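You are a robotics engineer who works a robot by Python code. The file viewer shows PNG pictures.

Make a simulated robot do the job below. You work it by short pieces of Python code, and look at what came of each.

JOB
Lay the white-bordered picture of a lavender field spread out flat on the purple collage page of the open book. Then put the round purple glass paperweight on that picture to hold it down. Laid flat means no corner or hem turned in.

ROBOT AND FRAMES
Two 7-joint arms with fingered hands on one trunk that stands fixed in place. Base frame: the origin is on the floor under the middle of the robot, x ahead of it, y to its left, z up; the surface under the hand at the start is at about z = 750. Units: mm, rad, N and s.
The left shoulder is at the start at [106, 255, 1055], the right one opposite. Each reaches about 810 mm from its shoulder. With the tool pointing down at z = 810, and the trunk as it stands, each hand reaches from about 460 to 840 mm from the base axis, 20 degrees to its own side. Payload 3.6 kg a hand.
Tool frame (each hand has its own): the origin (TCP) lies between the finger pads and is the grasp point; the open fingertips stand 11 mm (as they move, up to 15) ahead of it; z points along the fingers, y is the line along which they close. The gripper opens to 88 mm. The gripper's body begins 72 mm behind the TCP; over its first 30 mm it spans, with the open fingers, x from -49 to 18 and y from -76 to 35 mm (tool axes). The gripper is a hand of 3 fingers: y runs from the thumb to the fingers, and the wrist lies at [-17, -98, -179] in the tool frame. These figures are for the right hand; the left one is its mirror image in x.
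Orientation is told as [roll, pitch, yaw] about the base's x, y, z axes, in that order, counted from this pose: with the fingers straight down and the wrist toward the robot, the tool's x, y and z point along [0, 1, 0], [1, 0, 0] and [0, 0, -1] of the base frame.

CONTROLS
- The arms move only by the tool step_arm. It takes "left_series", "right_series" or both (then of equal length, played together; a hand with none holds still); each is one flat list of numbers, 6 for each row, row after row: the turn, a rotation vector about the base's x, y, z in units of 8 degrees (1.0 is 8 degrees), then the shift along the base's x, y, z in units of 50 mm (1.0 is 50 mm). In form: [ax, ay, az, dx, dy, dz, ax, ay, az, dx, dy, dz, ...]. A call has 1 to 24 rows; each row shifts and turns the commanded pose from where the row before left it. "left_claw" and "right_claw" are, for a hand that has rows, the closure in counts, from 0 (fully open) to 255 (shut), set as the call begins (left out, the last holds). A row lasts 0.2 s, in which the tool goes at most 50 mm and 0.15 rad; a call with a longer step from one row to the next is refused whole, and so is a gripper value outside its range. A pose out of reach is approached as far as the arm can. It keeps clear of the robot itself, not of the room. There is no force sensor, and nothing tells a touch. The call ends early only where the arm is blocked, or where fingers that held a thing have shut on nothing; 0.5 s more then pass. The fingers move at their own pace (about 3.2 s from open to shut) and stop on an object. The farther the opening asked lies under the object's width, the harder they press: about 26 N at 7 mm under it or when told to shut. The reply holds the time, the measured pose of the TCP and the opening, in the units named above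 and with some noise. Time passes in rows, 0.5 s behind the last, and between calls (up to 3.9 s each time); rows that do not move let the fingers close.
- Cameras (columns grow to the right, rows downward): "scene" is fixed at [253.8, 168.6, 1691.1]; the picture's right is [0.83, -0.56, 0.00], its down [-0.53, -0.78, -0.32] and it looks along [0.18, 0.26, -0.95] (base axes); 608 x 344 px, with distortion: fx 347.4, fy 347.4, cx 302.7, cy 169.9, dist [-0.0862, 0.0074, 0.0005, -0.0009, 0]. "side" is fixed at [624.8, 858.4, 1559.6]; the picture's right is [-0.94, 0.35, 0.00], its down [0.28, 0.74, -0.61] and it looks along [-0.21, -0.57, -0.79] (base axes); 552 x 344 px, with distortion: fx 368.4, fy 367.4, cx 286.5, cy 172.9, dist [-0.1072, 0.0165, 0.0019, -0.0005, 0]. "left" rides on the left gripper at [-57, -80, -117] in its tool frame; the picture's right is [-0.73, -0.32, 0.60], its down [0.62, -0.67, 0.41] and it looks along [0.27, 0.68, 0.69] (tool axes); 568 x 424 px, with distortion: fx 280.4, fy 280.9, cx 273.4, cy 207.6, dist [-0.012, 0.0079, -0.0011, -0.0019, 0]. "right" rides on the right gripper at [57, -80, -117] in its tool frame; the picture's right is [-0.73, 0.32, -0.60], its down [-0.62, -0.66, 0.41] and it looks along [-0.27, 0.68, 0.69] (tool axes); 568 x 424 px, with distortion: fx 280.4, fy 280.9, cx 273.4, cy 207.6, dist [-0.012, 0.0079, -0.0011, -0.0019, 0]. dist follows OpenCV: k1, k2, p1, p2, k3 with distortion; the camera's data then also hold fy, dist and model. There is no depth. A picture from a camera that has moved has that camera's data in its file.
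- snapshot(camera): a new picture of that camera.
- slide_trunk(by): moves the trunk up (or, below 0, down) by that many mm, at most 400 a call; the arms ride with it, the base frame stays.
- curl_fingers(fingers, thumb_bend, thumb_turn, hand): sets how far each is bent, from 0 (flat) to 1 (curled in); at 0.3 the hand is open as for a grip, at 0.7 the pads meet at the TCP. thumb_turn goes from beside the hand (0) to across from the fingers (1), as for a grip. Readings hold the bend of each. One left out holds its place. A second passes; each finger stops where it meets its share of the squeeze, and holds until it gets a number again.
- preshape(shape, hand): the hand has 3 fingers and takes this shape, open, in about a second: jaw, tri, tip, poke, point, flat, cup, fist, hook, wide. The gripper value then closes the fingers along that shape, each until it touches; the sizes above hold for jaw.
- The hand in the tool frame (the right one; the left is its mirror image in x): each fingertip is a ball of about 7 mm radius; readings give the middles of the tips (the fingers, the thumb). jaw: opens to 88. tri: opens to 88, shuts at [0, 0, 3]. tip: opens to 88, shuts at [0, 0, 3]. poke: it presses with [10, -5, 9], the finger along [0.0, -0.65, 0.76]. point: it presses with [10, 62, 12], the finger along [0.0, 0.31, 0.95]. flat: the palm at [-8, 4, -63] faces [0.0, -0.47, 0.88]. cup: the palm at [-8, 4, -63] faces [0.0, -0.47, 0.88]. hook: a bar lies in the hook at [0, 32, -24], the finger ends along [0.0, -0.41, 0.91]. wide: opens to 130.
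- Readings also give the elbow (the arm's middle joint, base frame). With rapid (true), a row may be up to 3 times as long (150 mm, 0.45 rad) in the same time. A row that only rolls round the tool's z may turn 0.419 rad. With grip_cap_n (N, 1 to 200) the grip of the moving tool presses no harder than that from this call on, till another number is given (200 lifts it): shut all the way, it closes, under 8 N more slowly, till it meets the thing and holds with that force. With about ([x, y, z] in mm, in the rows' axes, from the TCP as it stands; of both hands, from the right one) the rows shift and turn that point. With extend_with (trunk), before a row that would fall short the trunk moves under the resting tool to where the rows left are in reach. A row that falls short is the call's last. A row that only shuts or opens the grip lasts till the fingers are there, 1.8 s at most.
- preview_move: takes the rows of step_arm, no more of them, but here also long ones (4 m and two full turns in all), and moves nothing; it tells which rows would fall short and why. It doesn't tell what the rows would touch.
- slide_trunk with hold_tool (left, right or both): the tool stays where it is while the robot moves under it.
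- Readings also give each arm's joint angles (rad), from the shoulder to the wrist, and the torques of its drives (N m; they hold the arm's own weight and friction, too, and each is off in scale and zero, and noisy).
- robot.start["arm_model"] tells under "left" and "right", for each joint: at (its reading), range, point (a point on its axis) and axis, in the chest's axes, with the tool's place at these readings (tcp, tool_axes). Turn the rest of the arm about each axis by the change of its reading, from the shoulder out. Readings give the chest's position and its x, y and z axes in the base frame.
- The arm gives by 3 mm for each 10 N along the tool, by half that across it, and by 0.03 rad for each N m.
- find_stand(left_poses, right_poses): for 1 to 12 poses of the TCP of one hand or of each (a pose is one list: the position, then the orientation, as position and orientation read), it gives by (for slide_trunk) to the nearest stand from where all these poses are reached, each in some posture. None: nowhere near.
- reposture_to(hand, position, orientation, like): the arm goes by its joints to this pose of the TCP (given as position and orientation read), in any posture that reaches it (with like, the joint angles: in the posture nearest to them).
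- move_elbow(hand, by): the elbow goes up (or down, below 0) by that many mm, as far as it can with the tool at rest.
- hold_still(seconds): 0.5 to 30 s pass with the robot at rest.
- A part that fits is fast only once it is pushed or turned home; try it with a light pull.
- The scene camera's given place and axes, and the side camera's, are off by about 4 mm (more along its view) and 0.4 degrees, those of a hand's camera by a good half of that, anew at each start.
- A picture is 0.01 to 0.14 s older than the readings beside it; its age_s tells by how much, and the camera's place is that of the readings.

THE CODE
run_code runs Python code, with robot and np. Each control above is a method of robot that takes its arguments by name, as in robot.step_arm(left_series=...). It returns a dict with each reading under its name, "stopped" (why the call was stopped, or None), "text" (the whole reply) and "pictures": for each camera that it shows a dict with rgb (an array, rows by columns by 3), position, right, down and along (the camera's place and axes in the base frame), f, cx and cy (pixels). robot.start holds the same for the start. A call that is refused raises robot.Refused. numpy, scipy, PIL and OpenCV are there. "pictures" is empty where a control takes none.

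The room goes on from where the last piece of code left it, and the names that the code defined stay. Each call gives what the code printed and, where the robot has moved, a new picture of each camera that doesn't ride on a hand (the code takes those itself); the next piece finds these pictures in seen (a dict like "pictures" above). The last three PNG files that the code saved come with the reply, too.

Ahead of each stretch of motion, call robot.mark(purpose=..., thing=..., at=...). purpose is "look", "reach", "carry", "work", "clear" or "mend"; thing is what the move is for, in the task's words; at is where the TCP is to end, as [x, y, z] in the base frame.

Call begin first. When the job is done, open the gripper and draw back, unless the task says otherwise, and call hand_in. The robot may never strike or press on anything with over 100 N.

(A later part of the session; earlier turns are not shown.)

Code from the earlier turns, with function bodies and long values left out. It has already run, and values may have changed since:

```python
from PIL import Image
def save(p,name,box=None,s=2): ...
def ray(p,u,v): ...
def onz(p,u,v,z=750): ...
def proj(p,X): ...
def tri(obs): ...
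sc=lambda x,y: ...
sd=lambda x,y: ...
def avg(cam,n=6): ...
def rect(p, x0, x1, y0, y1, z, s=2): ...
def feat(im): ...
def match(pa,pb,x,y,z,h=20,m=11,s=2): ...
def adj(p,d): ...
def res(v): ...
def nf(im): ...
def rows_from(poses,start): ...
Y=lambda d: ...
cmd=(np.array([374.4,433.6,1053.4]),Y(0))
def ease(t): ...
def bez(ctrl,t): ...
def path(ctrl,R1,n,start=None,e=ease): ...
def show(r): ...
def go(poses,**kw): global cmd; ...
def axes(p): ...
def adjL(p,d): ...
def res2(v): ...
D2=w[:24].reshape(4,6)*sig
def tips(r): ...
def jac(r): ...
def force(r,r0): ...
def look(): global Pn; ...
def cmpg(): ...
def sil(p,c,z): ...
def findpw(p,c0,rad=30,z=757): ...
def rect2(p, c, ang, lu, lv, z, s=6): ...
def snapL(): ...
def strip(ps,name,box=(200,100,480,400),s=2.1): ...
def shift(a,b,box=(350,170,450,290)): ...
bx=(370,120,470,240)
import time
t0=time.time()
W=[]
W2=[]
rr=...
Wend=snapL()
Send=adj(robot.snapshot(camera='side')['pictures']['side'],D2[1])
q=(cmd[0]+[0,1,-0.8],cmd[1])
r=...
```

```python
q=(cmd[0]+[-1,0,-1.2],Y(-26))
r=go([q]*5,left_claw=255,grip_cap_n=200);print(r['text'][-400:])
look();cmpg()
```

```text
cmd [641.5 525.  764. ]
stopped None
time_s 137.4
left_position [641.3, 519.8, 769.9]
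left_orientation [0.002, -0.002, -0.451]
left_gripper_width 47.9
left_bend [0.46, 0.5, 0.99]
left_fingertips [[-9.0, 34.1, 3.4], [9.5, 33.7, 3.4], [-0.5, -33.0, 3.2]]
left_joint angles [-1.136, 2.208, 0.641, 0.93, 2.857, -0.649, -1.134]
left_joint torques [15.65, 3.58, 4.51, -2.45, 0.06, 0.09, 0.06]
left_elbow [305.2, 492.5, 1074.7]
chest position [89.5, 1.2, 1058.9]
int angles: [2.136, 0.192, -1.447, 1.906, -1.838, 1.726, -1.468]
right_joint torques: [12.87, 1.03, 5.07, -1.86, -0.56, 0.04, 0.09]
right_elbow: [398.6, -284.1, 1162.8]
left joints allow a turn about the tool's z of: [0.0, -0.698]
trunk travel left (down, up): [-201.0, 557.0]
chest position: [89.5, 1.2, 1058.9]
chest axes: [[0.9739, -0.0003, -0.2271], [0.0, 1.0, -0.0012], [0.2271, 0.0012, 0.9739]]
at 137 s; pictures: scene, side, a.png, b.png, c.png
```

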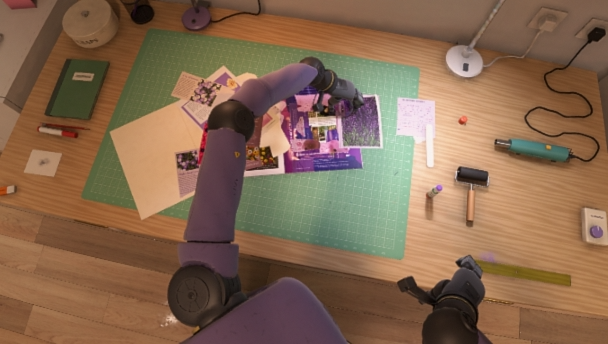

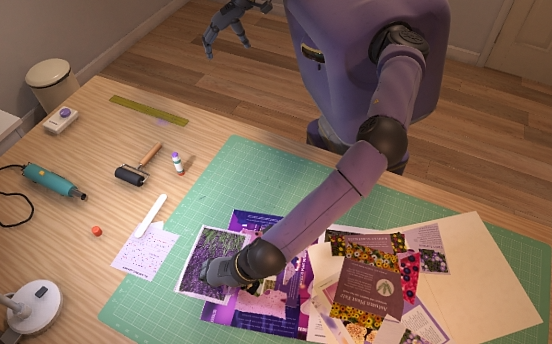

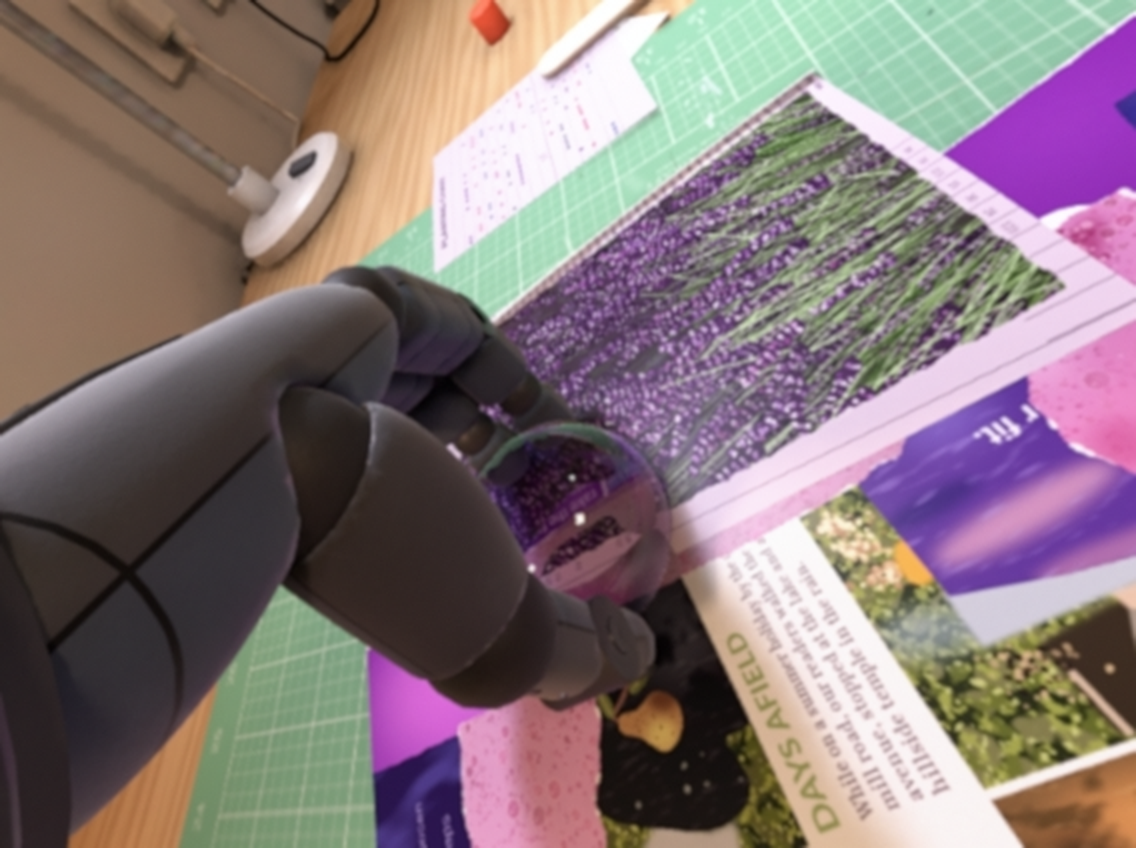

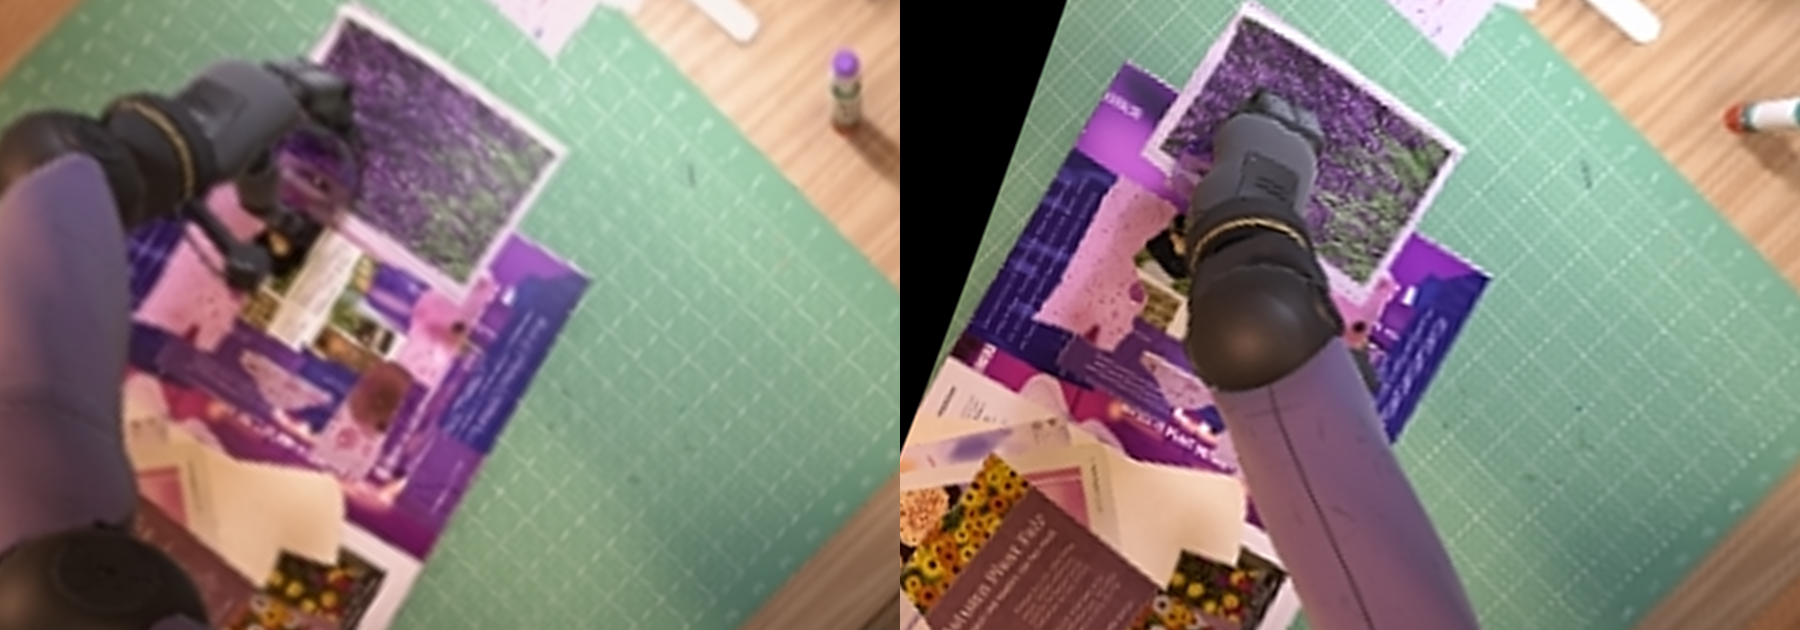

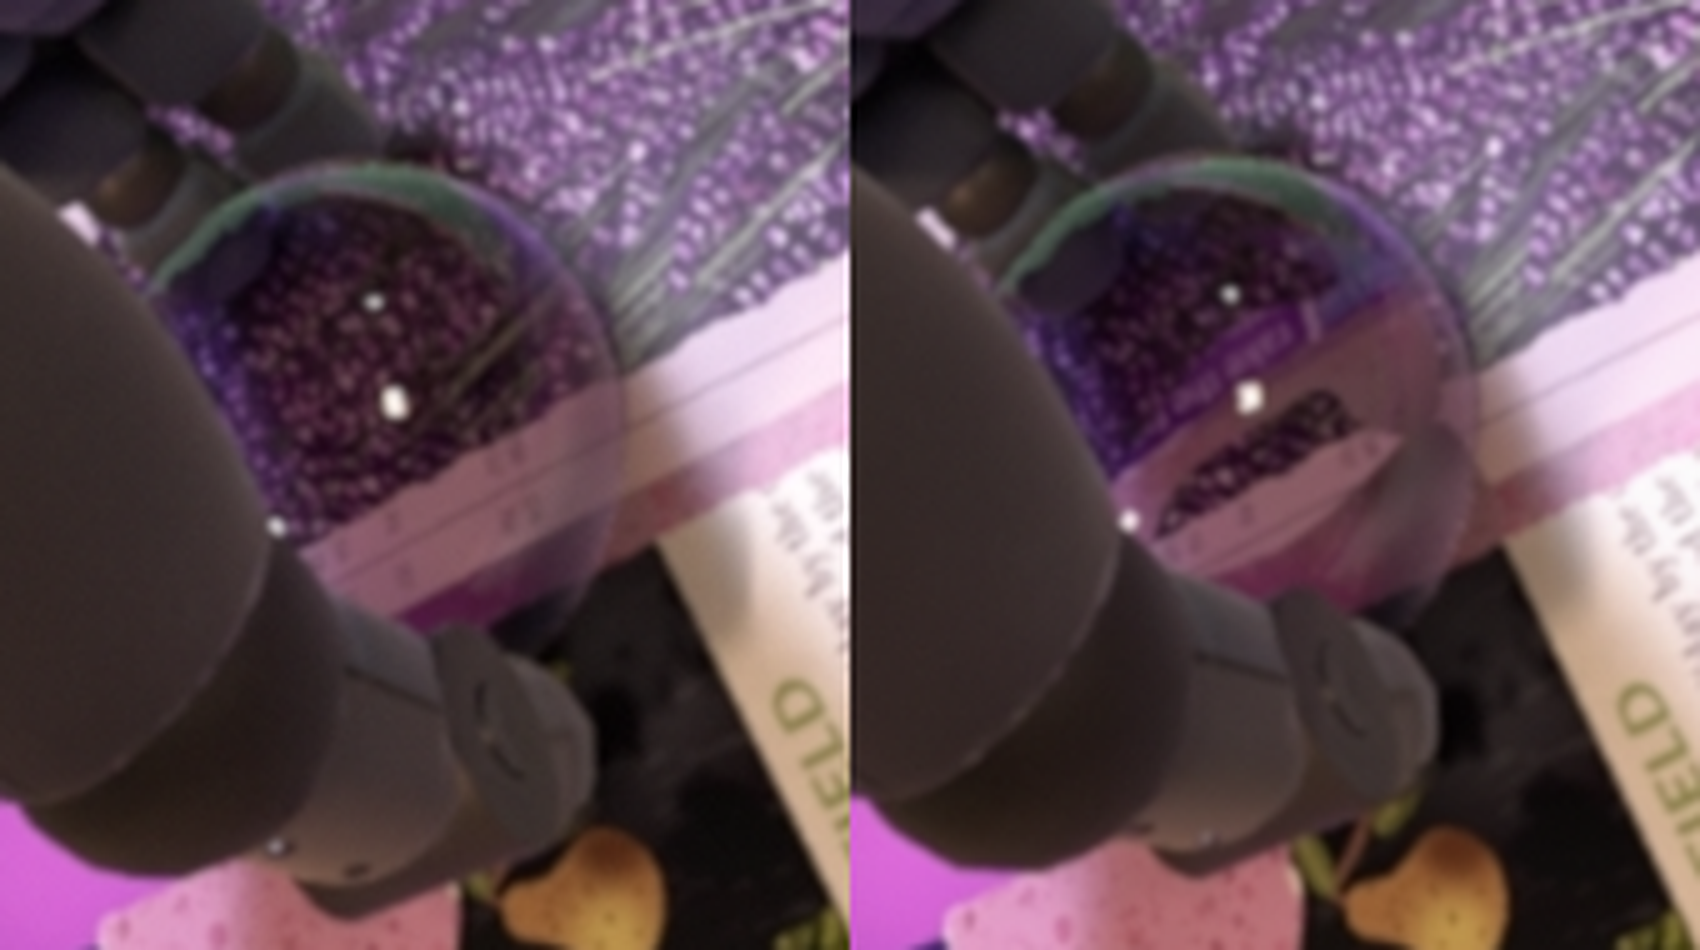

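```python
G0=Pn['left']
r=go(path([cmd[0]+[0,0,14],cmd[0]+[-3,-8,22]],cmd[1],4))
look();cmpg()
Lq=adjL(avg('left',6),D2[2]);Sq=adj(avg('side',6),D2[1]);Cq=adj(avg('scene',6),D2[0]);Rq=adj(avg('right',6),D2[3])
Image.fromarray(np.vstack([rect2(p,(708,432),55,(-110,110),(-20,25),754.5,6) for p in [Lq,Sq,Cq,Rq]])).save('b.png')
```

```text
cmd [638.5 517.  786. ]
stopped None
time_s 138.5
left_position [637.1, 513.0, 790.0]
left_orientation [0.002, -0.002, -0.451]
left_gripper_width 47.7
left_bend [0.46, 0.5, 0.99]
left_fingertips [[-9.0, 34.1, 3.4], [9.5, 33.7, 3.4], [-0.5, -33.0, 3.2]]
left_joint angles [-1.058, 2.162, 0.658, 1.028, 2.709, -0.641, -1.014]
left_joint torques [18.18, 5.09, 6.54, -3.35, 0.26, 0.4, 0.09]
left_elbow [292.0, 502.5, 1087.1]
chest position [89.7, 1.4, 1059.1]
at 139 s; pictures: scene, side, a.png, c.png, b.png
```

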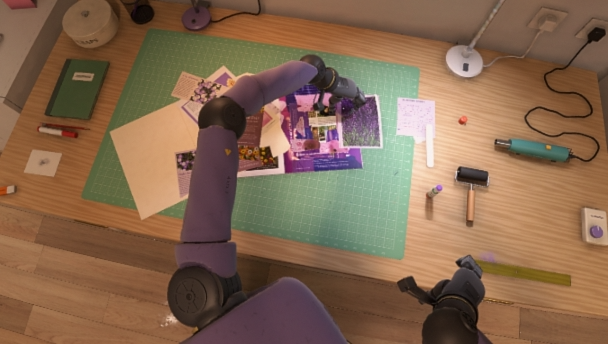

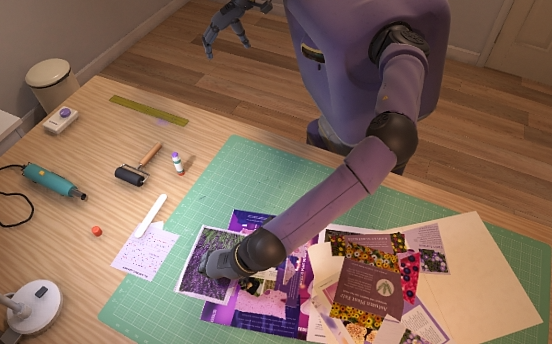

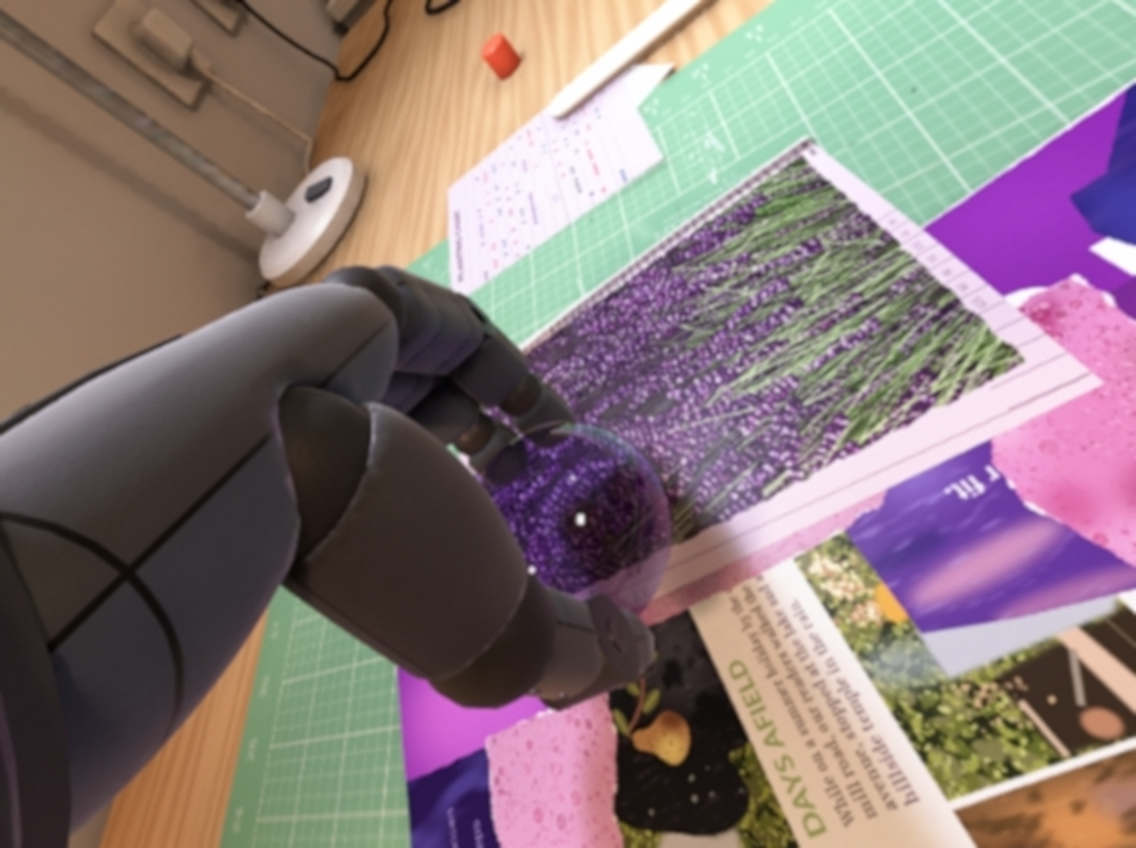

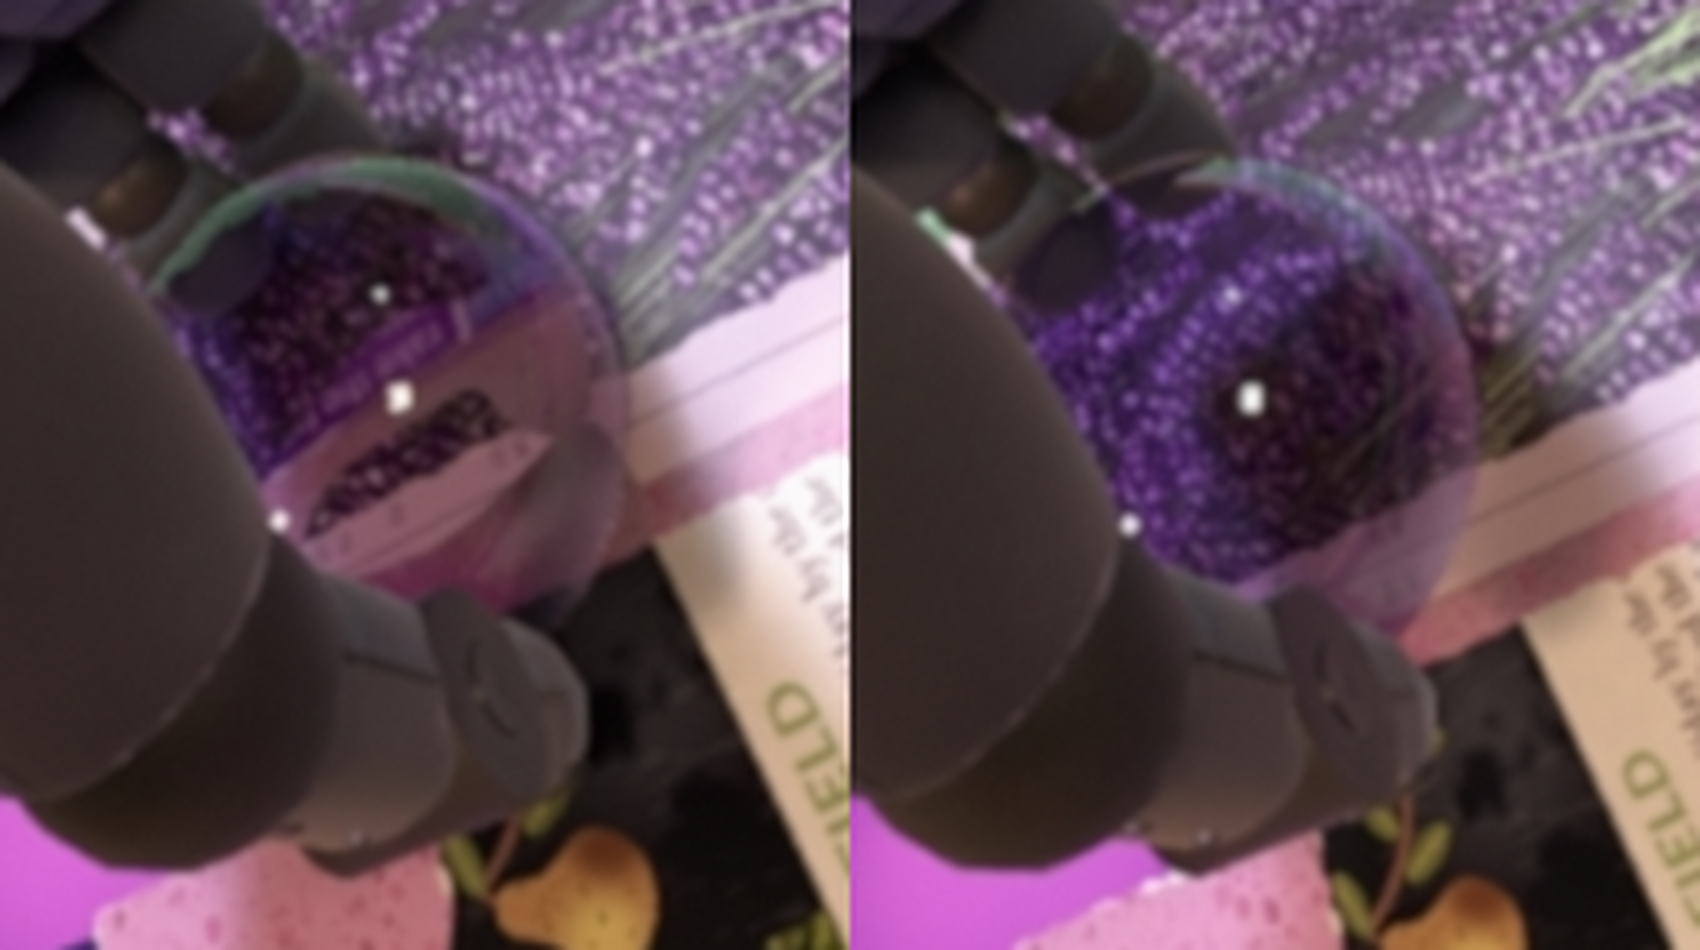

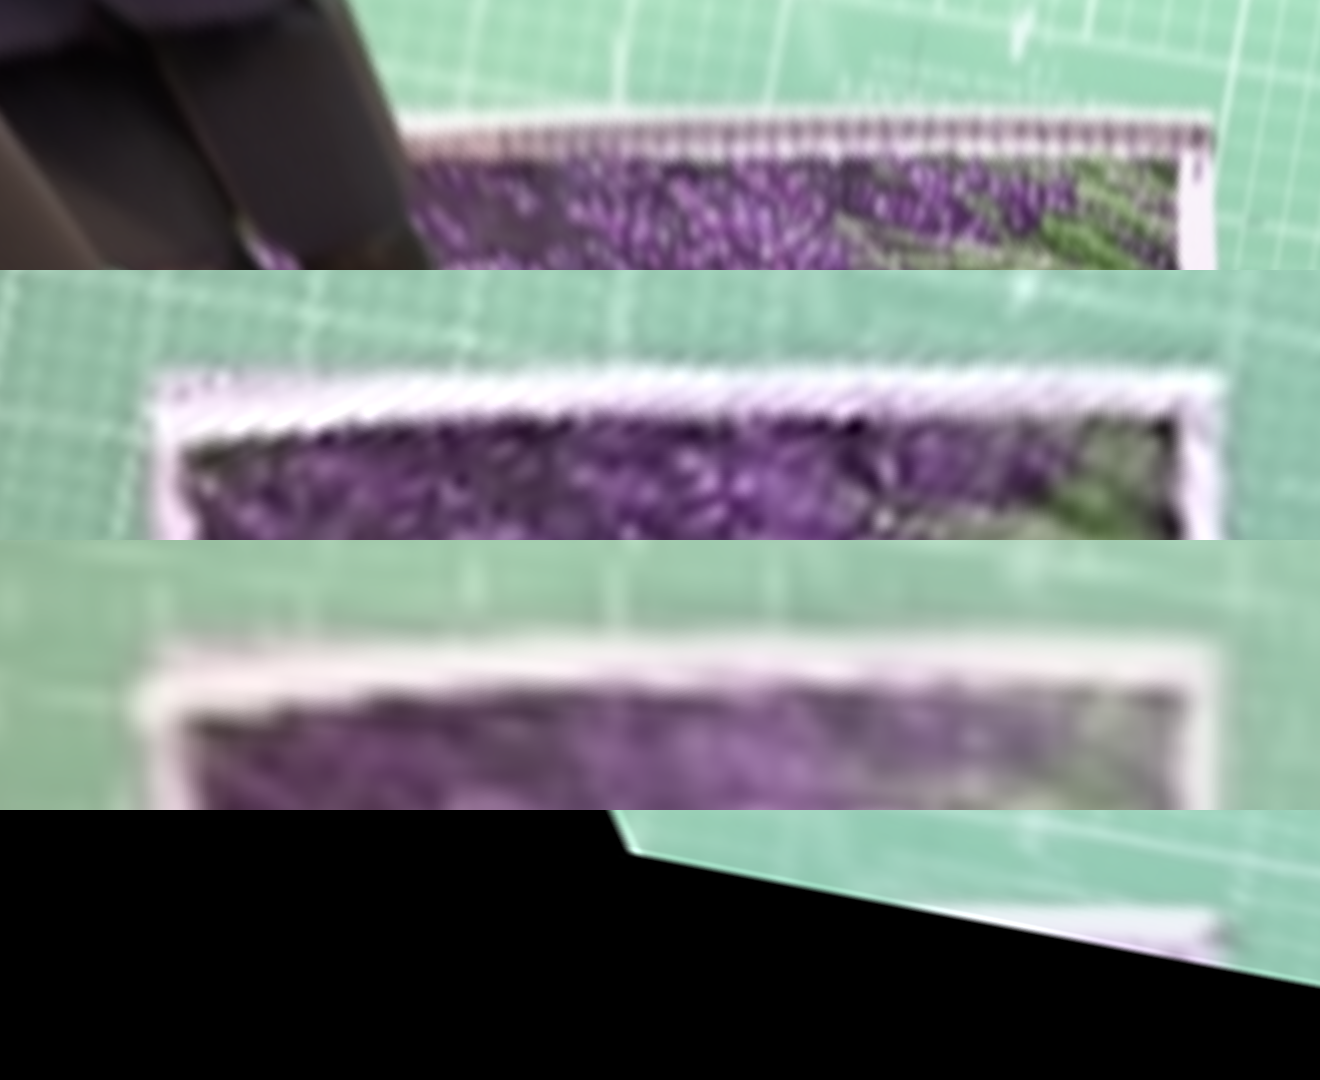

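```python
ps=path([(625,492,797),(522,312,797),(521,309,783),(521,309,763.8)],Y(-26),13)
t=robot.preview_move(left_series=rows_from(ps,cmd))['text'];print(t)
if 'every row' in t:
    r=go(ps);print(tips(r));r_d=r
    look();cmpg()
    Sq=adj(avg('side',6),D2[1]);Cq=adj(avg('scene',6),D2[0])
    Image.fromarray(np.hstack([rect(p,380,800,300,720,757,2) for p in [Cq,Sq]])).save('b.png')
```

```text
every row is in reach
left fingertips at the last pose, as now bent (base frame): [[545.0, 281.0, 764.0], [554.0, 299.0, 764.0], [489.0, 318.0, 764.0]]
cmd [521.  309.  763.8]
stopped None
time_s 141.4
left_position [518.5, 305.2, 768.1]
left_orientation [0.003, 0.005, -0.447]
left_gripper_width 47.6
left_bend [0.46, 0.5, 1.0]
left_fingertips [[-9.0, 34.1, 3.4], [9.5, 33.7, 3.4], [-0.3, -33.6, 2.4]]
left_joint angles [-0.613, 2.566, 0.019, 2.056, 2.635, 0.262, -0.45]
left_joint torques [16.51, 6.44, 4.36, -2.05, -0.16, 0.77, 0.07]
left_elbow [318.8, 424.0, 1208.5]
chest position [89.8, 0.9, 1058.7]
[[545.3 282.4 764.5]
 [553.  299.2 764.6]
 [488.1 319.5 765.9]]
at 141 s; pictures: scene, side, a.png, c.png, b.png
```

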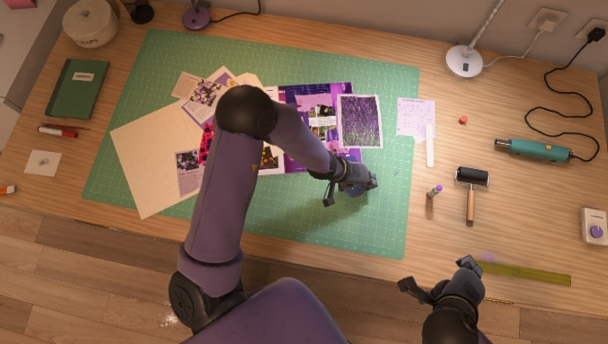

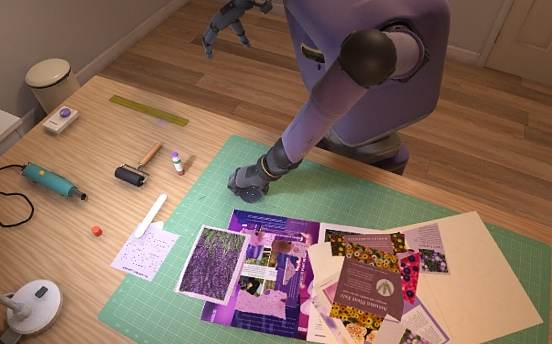

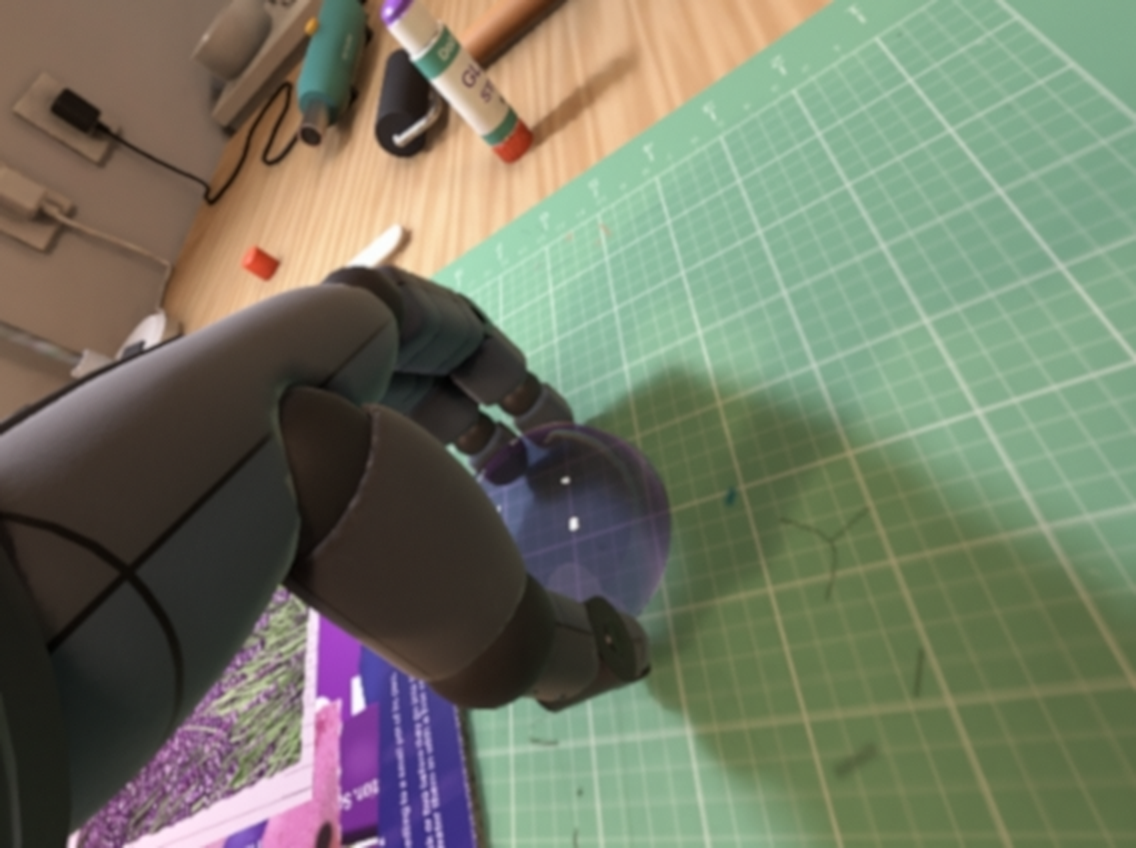

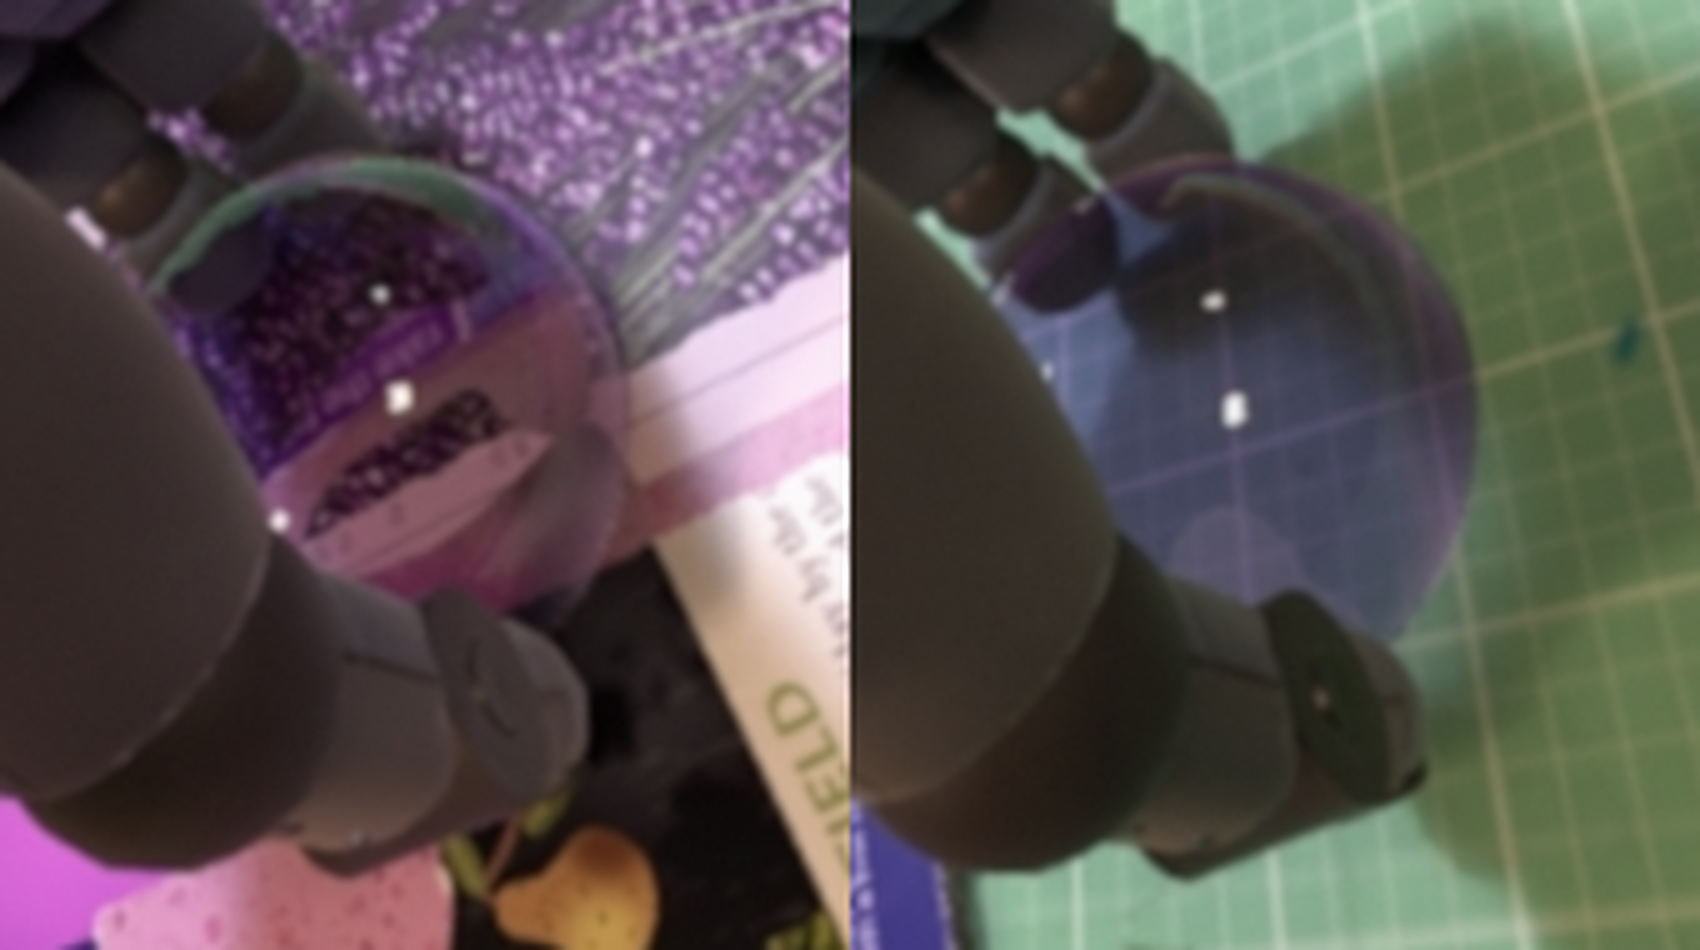

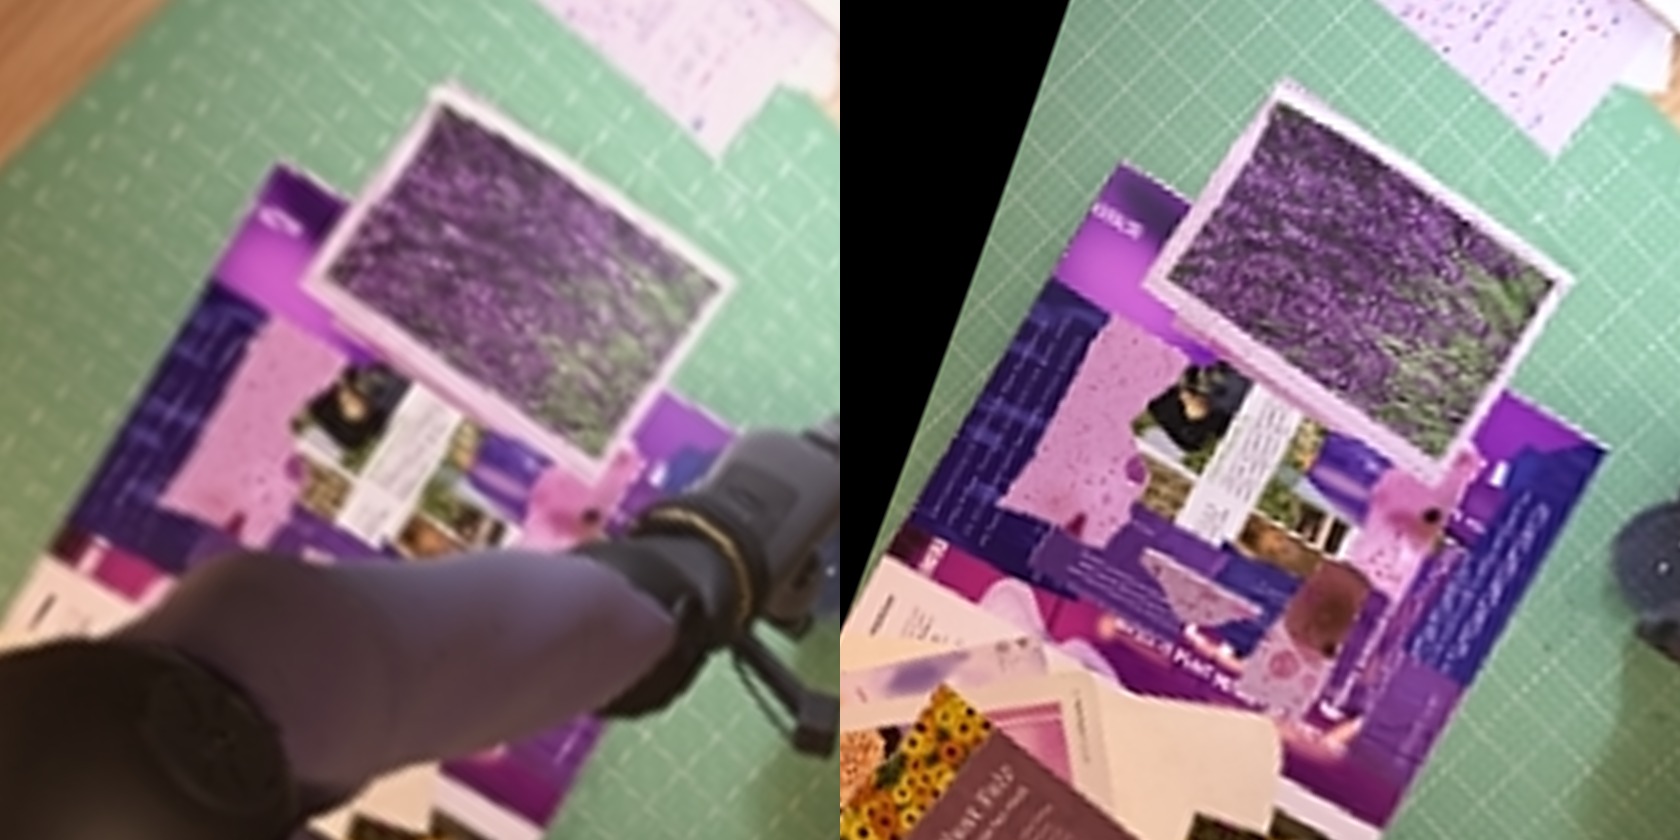

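```python
r=go([(cmd[0]+[0,0,-2.6],cmd[1])]);print(force(r,r_d))
f0=snapL()
def sync():
    global cmd
    t=robot.preview_move(left_series=[0.]*6)['left fingertips at the last pose, as now bent (base frame)']
    p=np.array(r['left_position'])+(np.array(t)-tips(r)).mean(0);print('sync',cmd[0],p);cmd=(p,cmd[1])
sync();PWpos=np.array(r['left_position'])
c0=cmd[0].copy()
r=go([cmd]*3+path([c0+[2,4,42]],cmd[1],4),left_claw=35)
f1=snapL();strip([f0,f1],'c.png')
robot.mark(purpose='mend',thing='white-bordered picture of a lavender field',at=[634,479,767])
ps=path([(540,350,840),(634.3,479,830),(634.3,479,772)],Y(-12),12)
t=robot.preview_move(left_series=rows_from(ps+[((634.3,479,765),Y(-12)),((506,541,765),Y(-8))],cmd))['text'];print(t)
if 'every row' in t:
    r=go(ps,left_claw=218);r_free=r;print(tips(r));look()
```

```text
cmd [521.  309.  761.2]
stopped None
time_s 142.5
left_position [519.9, 305.4, 765.2]
left_orientation [0.003, 0.003, -0.447]
left_gripper_width 47.6
left_bend [0.46, 0.5, 1.0]
left_fingertips [[-9.0, 34.1, 3.4], [9.5, 33.7, 3.4], [-0.3, -33.6, 2.4]]
left_joint angles [-0.623, 2.566, 0.023, 2.049, 2.632, 0.265, -0.449]
left_joint torques [14.21, 5.43, 3.22, -1.97, -0.16, 0.49, 0.0]
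left_elbow [322.2, 424.3, 1207.8]
chest position [89.6, 0.8, 1058.8]
[-1.3 -0.5  6.4]
sync [521.  309.  761.2] [519.  304.5 764.8]
cmd [521.  308.5 806.8]
stopped None
time_s 144.9
left_position [520.6, 308.6, 807.2]
left_orientation [0.003, 0.005, -0.447]
left_gripper_width 75.6
left_bend [0.35, 0.36, 0.98]
left_fingertips [[-10.5, 44.4, 3.0], [10.1, 45.5, 3.2], [0.3, -46.7, 2.1]]
left_joint angles [-0.482, 2.562, -0.007, 2.079, 2.625, 0.166, -0.421]
left_joint torques [14.31, 6.42, 3.9, -2.2, -0.13, 0.48, 0.09]
left_elbow [294.9, 426.4, 1237.9]
chest position [89.4, 0.8, 1058.8]
every row is in reach
left fingertips at the last pose, as now bent (base frame): [[549.0, 525.0, 762.0], [552.0, 545.0, 762.0], [459.0, 547.0, 763.0]]
cmd [634.3 479.  772. ]
stopped None
time_s 148.4
left_position [632.7, 480.1, 772.3]
left_orientation [0.004, 0.002, -0.211]
left_gripper_width 11.8
left_bend [0.64, 0.64, 1.0]
left_fingertips [[-9.1, 13.0, 4.5], [9.6, 12.8, 3.8], [0.1, -14.7, 2.6]]
left_joint angles [-0.932, 2.194, 0.473, 1.299, 2.384, -0.325, -0.414]
left_joint torques [16.78, 7.5, 6.01, -2.67, 0.0, 0.64, 0.09]
left_elbow [292.9, 502.3, 1109.1]
chest position [89.5, 1.3, 1059.1]
[[643.5 468.5 767.7]
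 [647.2 486.8 768.5]
 [618.3 483.3 769.7]]
at 148 s; pictures: scene, side, c.png, a.png, b.png
```

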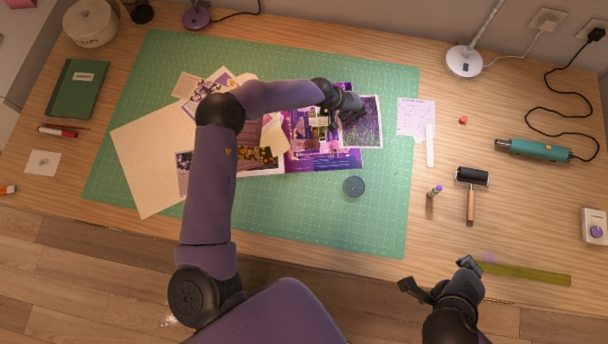

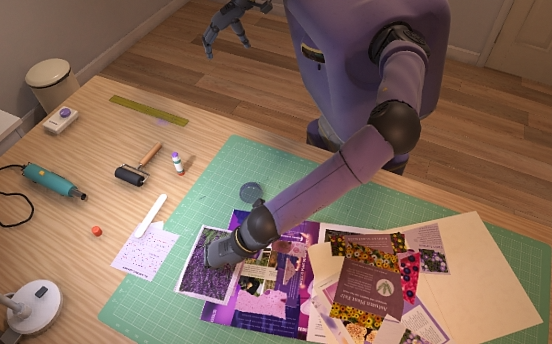

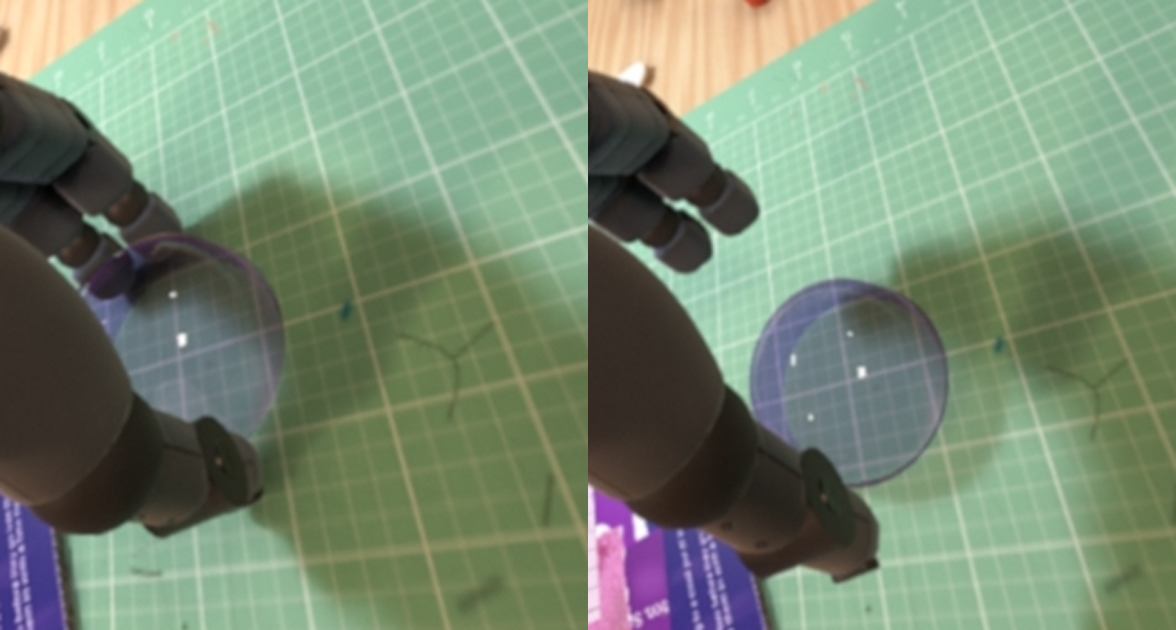

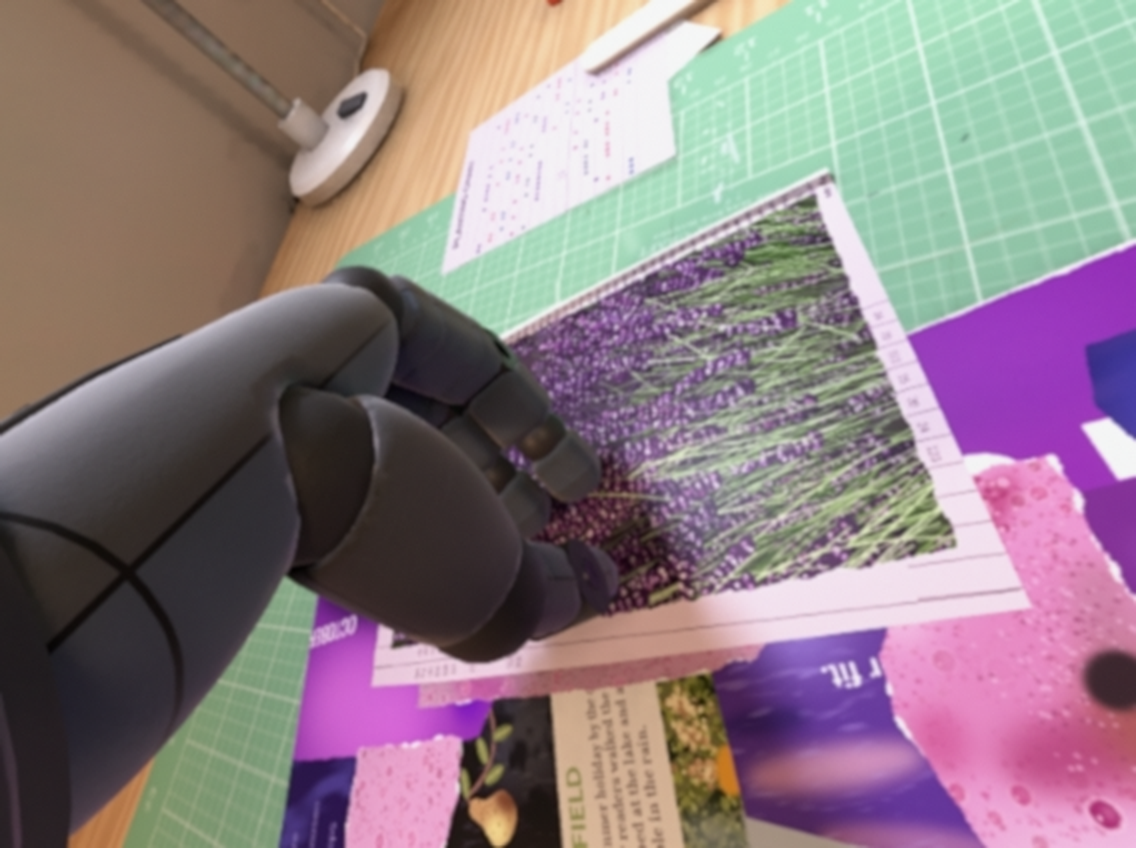

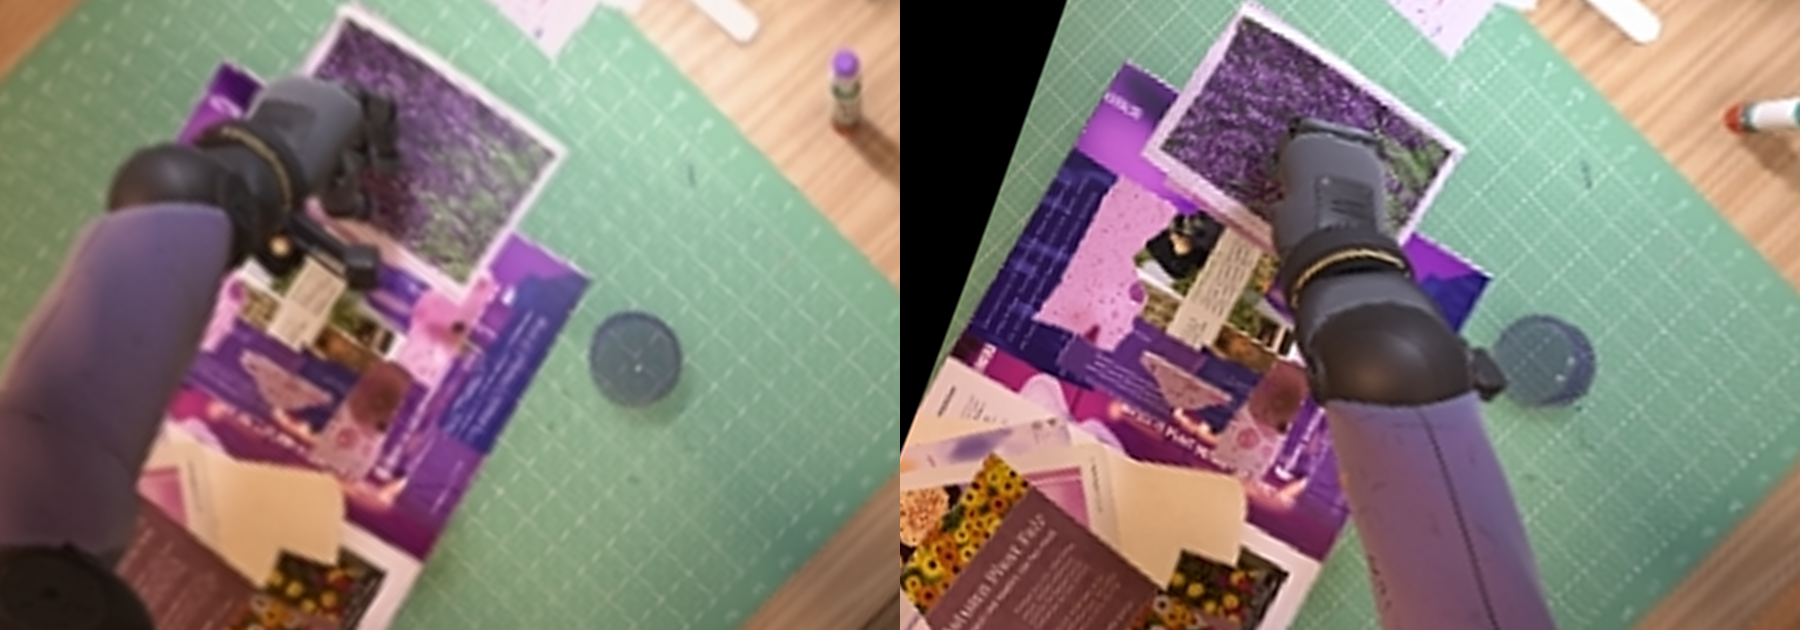

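```python
r=go([((634.3,479,768.5),cmd[1]),((634.3,479,766),cmd[1])]);F=force(r,r_free);print(F);f0=snapL()
robot.mark(purpose='mend',thing='white-bordered picture of a lavender field',at=[507,540,766])
if F[2]>2:
    r=go(path([(507,540,765.6)],Y(-8),12));print(tips(r))
look();strip([f0,Pn['left']],'c.png',(160,40,568,400),2.2)
```

```text
cmd [634.3 479.  766. ]
stopped None
time_s 149.3
left_position [633.1, 479.7, 767.7]
left_orientation [0.004, 0.002, -0.212]
left_gripper_width 11.7
left_bend [0.64, 0.65, 1.0]
left_fingertips [[-9.1, 13.0, 4.5], [9.6, 12.8, 3.8], [0.1, -14.7, 2.6]]
left_joint angles [-0.951, 2.196, 0.485, 1.29, 2.386, -0.321, -0.419]
left_joint torques [13.91, 5.27, 5.19, -2.65, 0.01, 0.41, -0.03]
left_elbow [294.2, 501.5, 1107.6]
chest position [89.1, 1.0, 1059.2]
[-0.1 -1.1  3.7]
cmd [507.  540.  765.6]
stopped None
time_s 152.2
left_position [507.3, 538.9, 766.7]
left_orientation [0.0, -0.003, -0.142]
left_gripper_width 11.8
left_bend [0.65, 0.65, 1.0]
left_fingertips [[-10.2, 12.8, 2.9], [10.5, 13.1, 2.9], [-0.4, -13.8, 1.8]]
left_joint angles [-0.307, 1.93, -0.162, 1.658, 2.21, -0.215, -0.386]
left_joint torques [8.82, 14.9, 4.61, -1.44, -0.08, 0.02, 0.03]
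left_elbow [184.0, 549.3, 1128.4]
chest position [89.3, 1.2, 1058.3]
[[518.5 527.  763.8]
 [521.8 547.4 763.8]
 [493.6 540.5 764.9]]
at 152 s; pictures: scene, side, a.png, b.png, c.png
```

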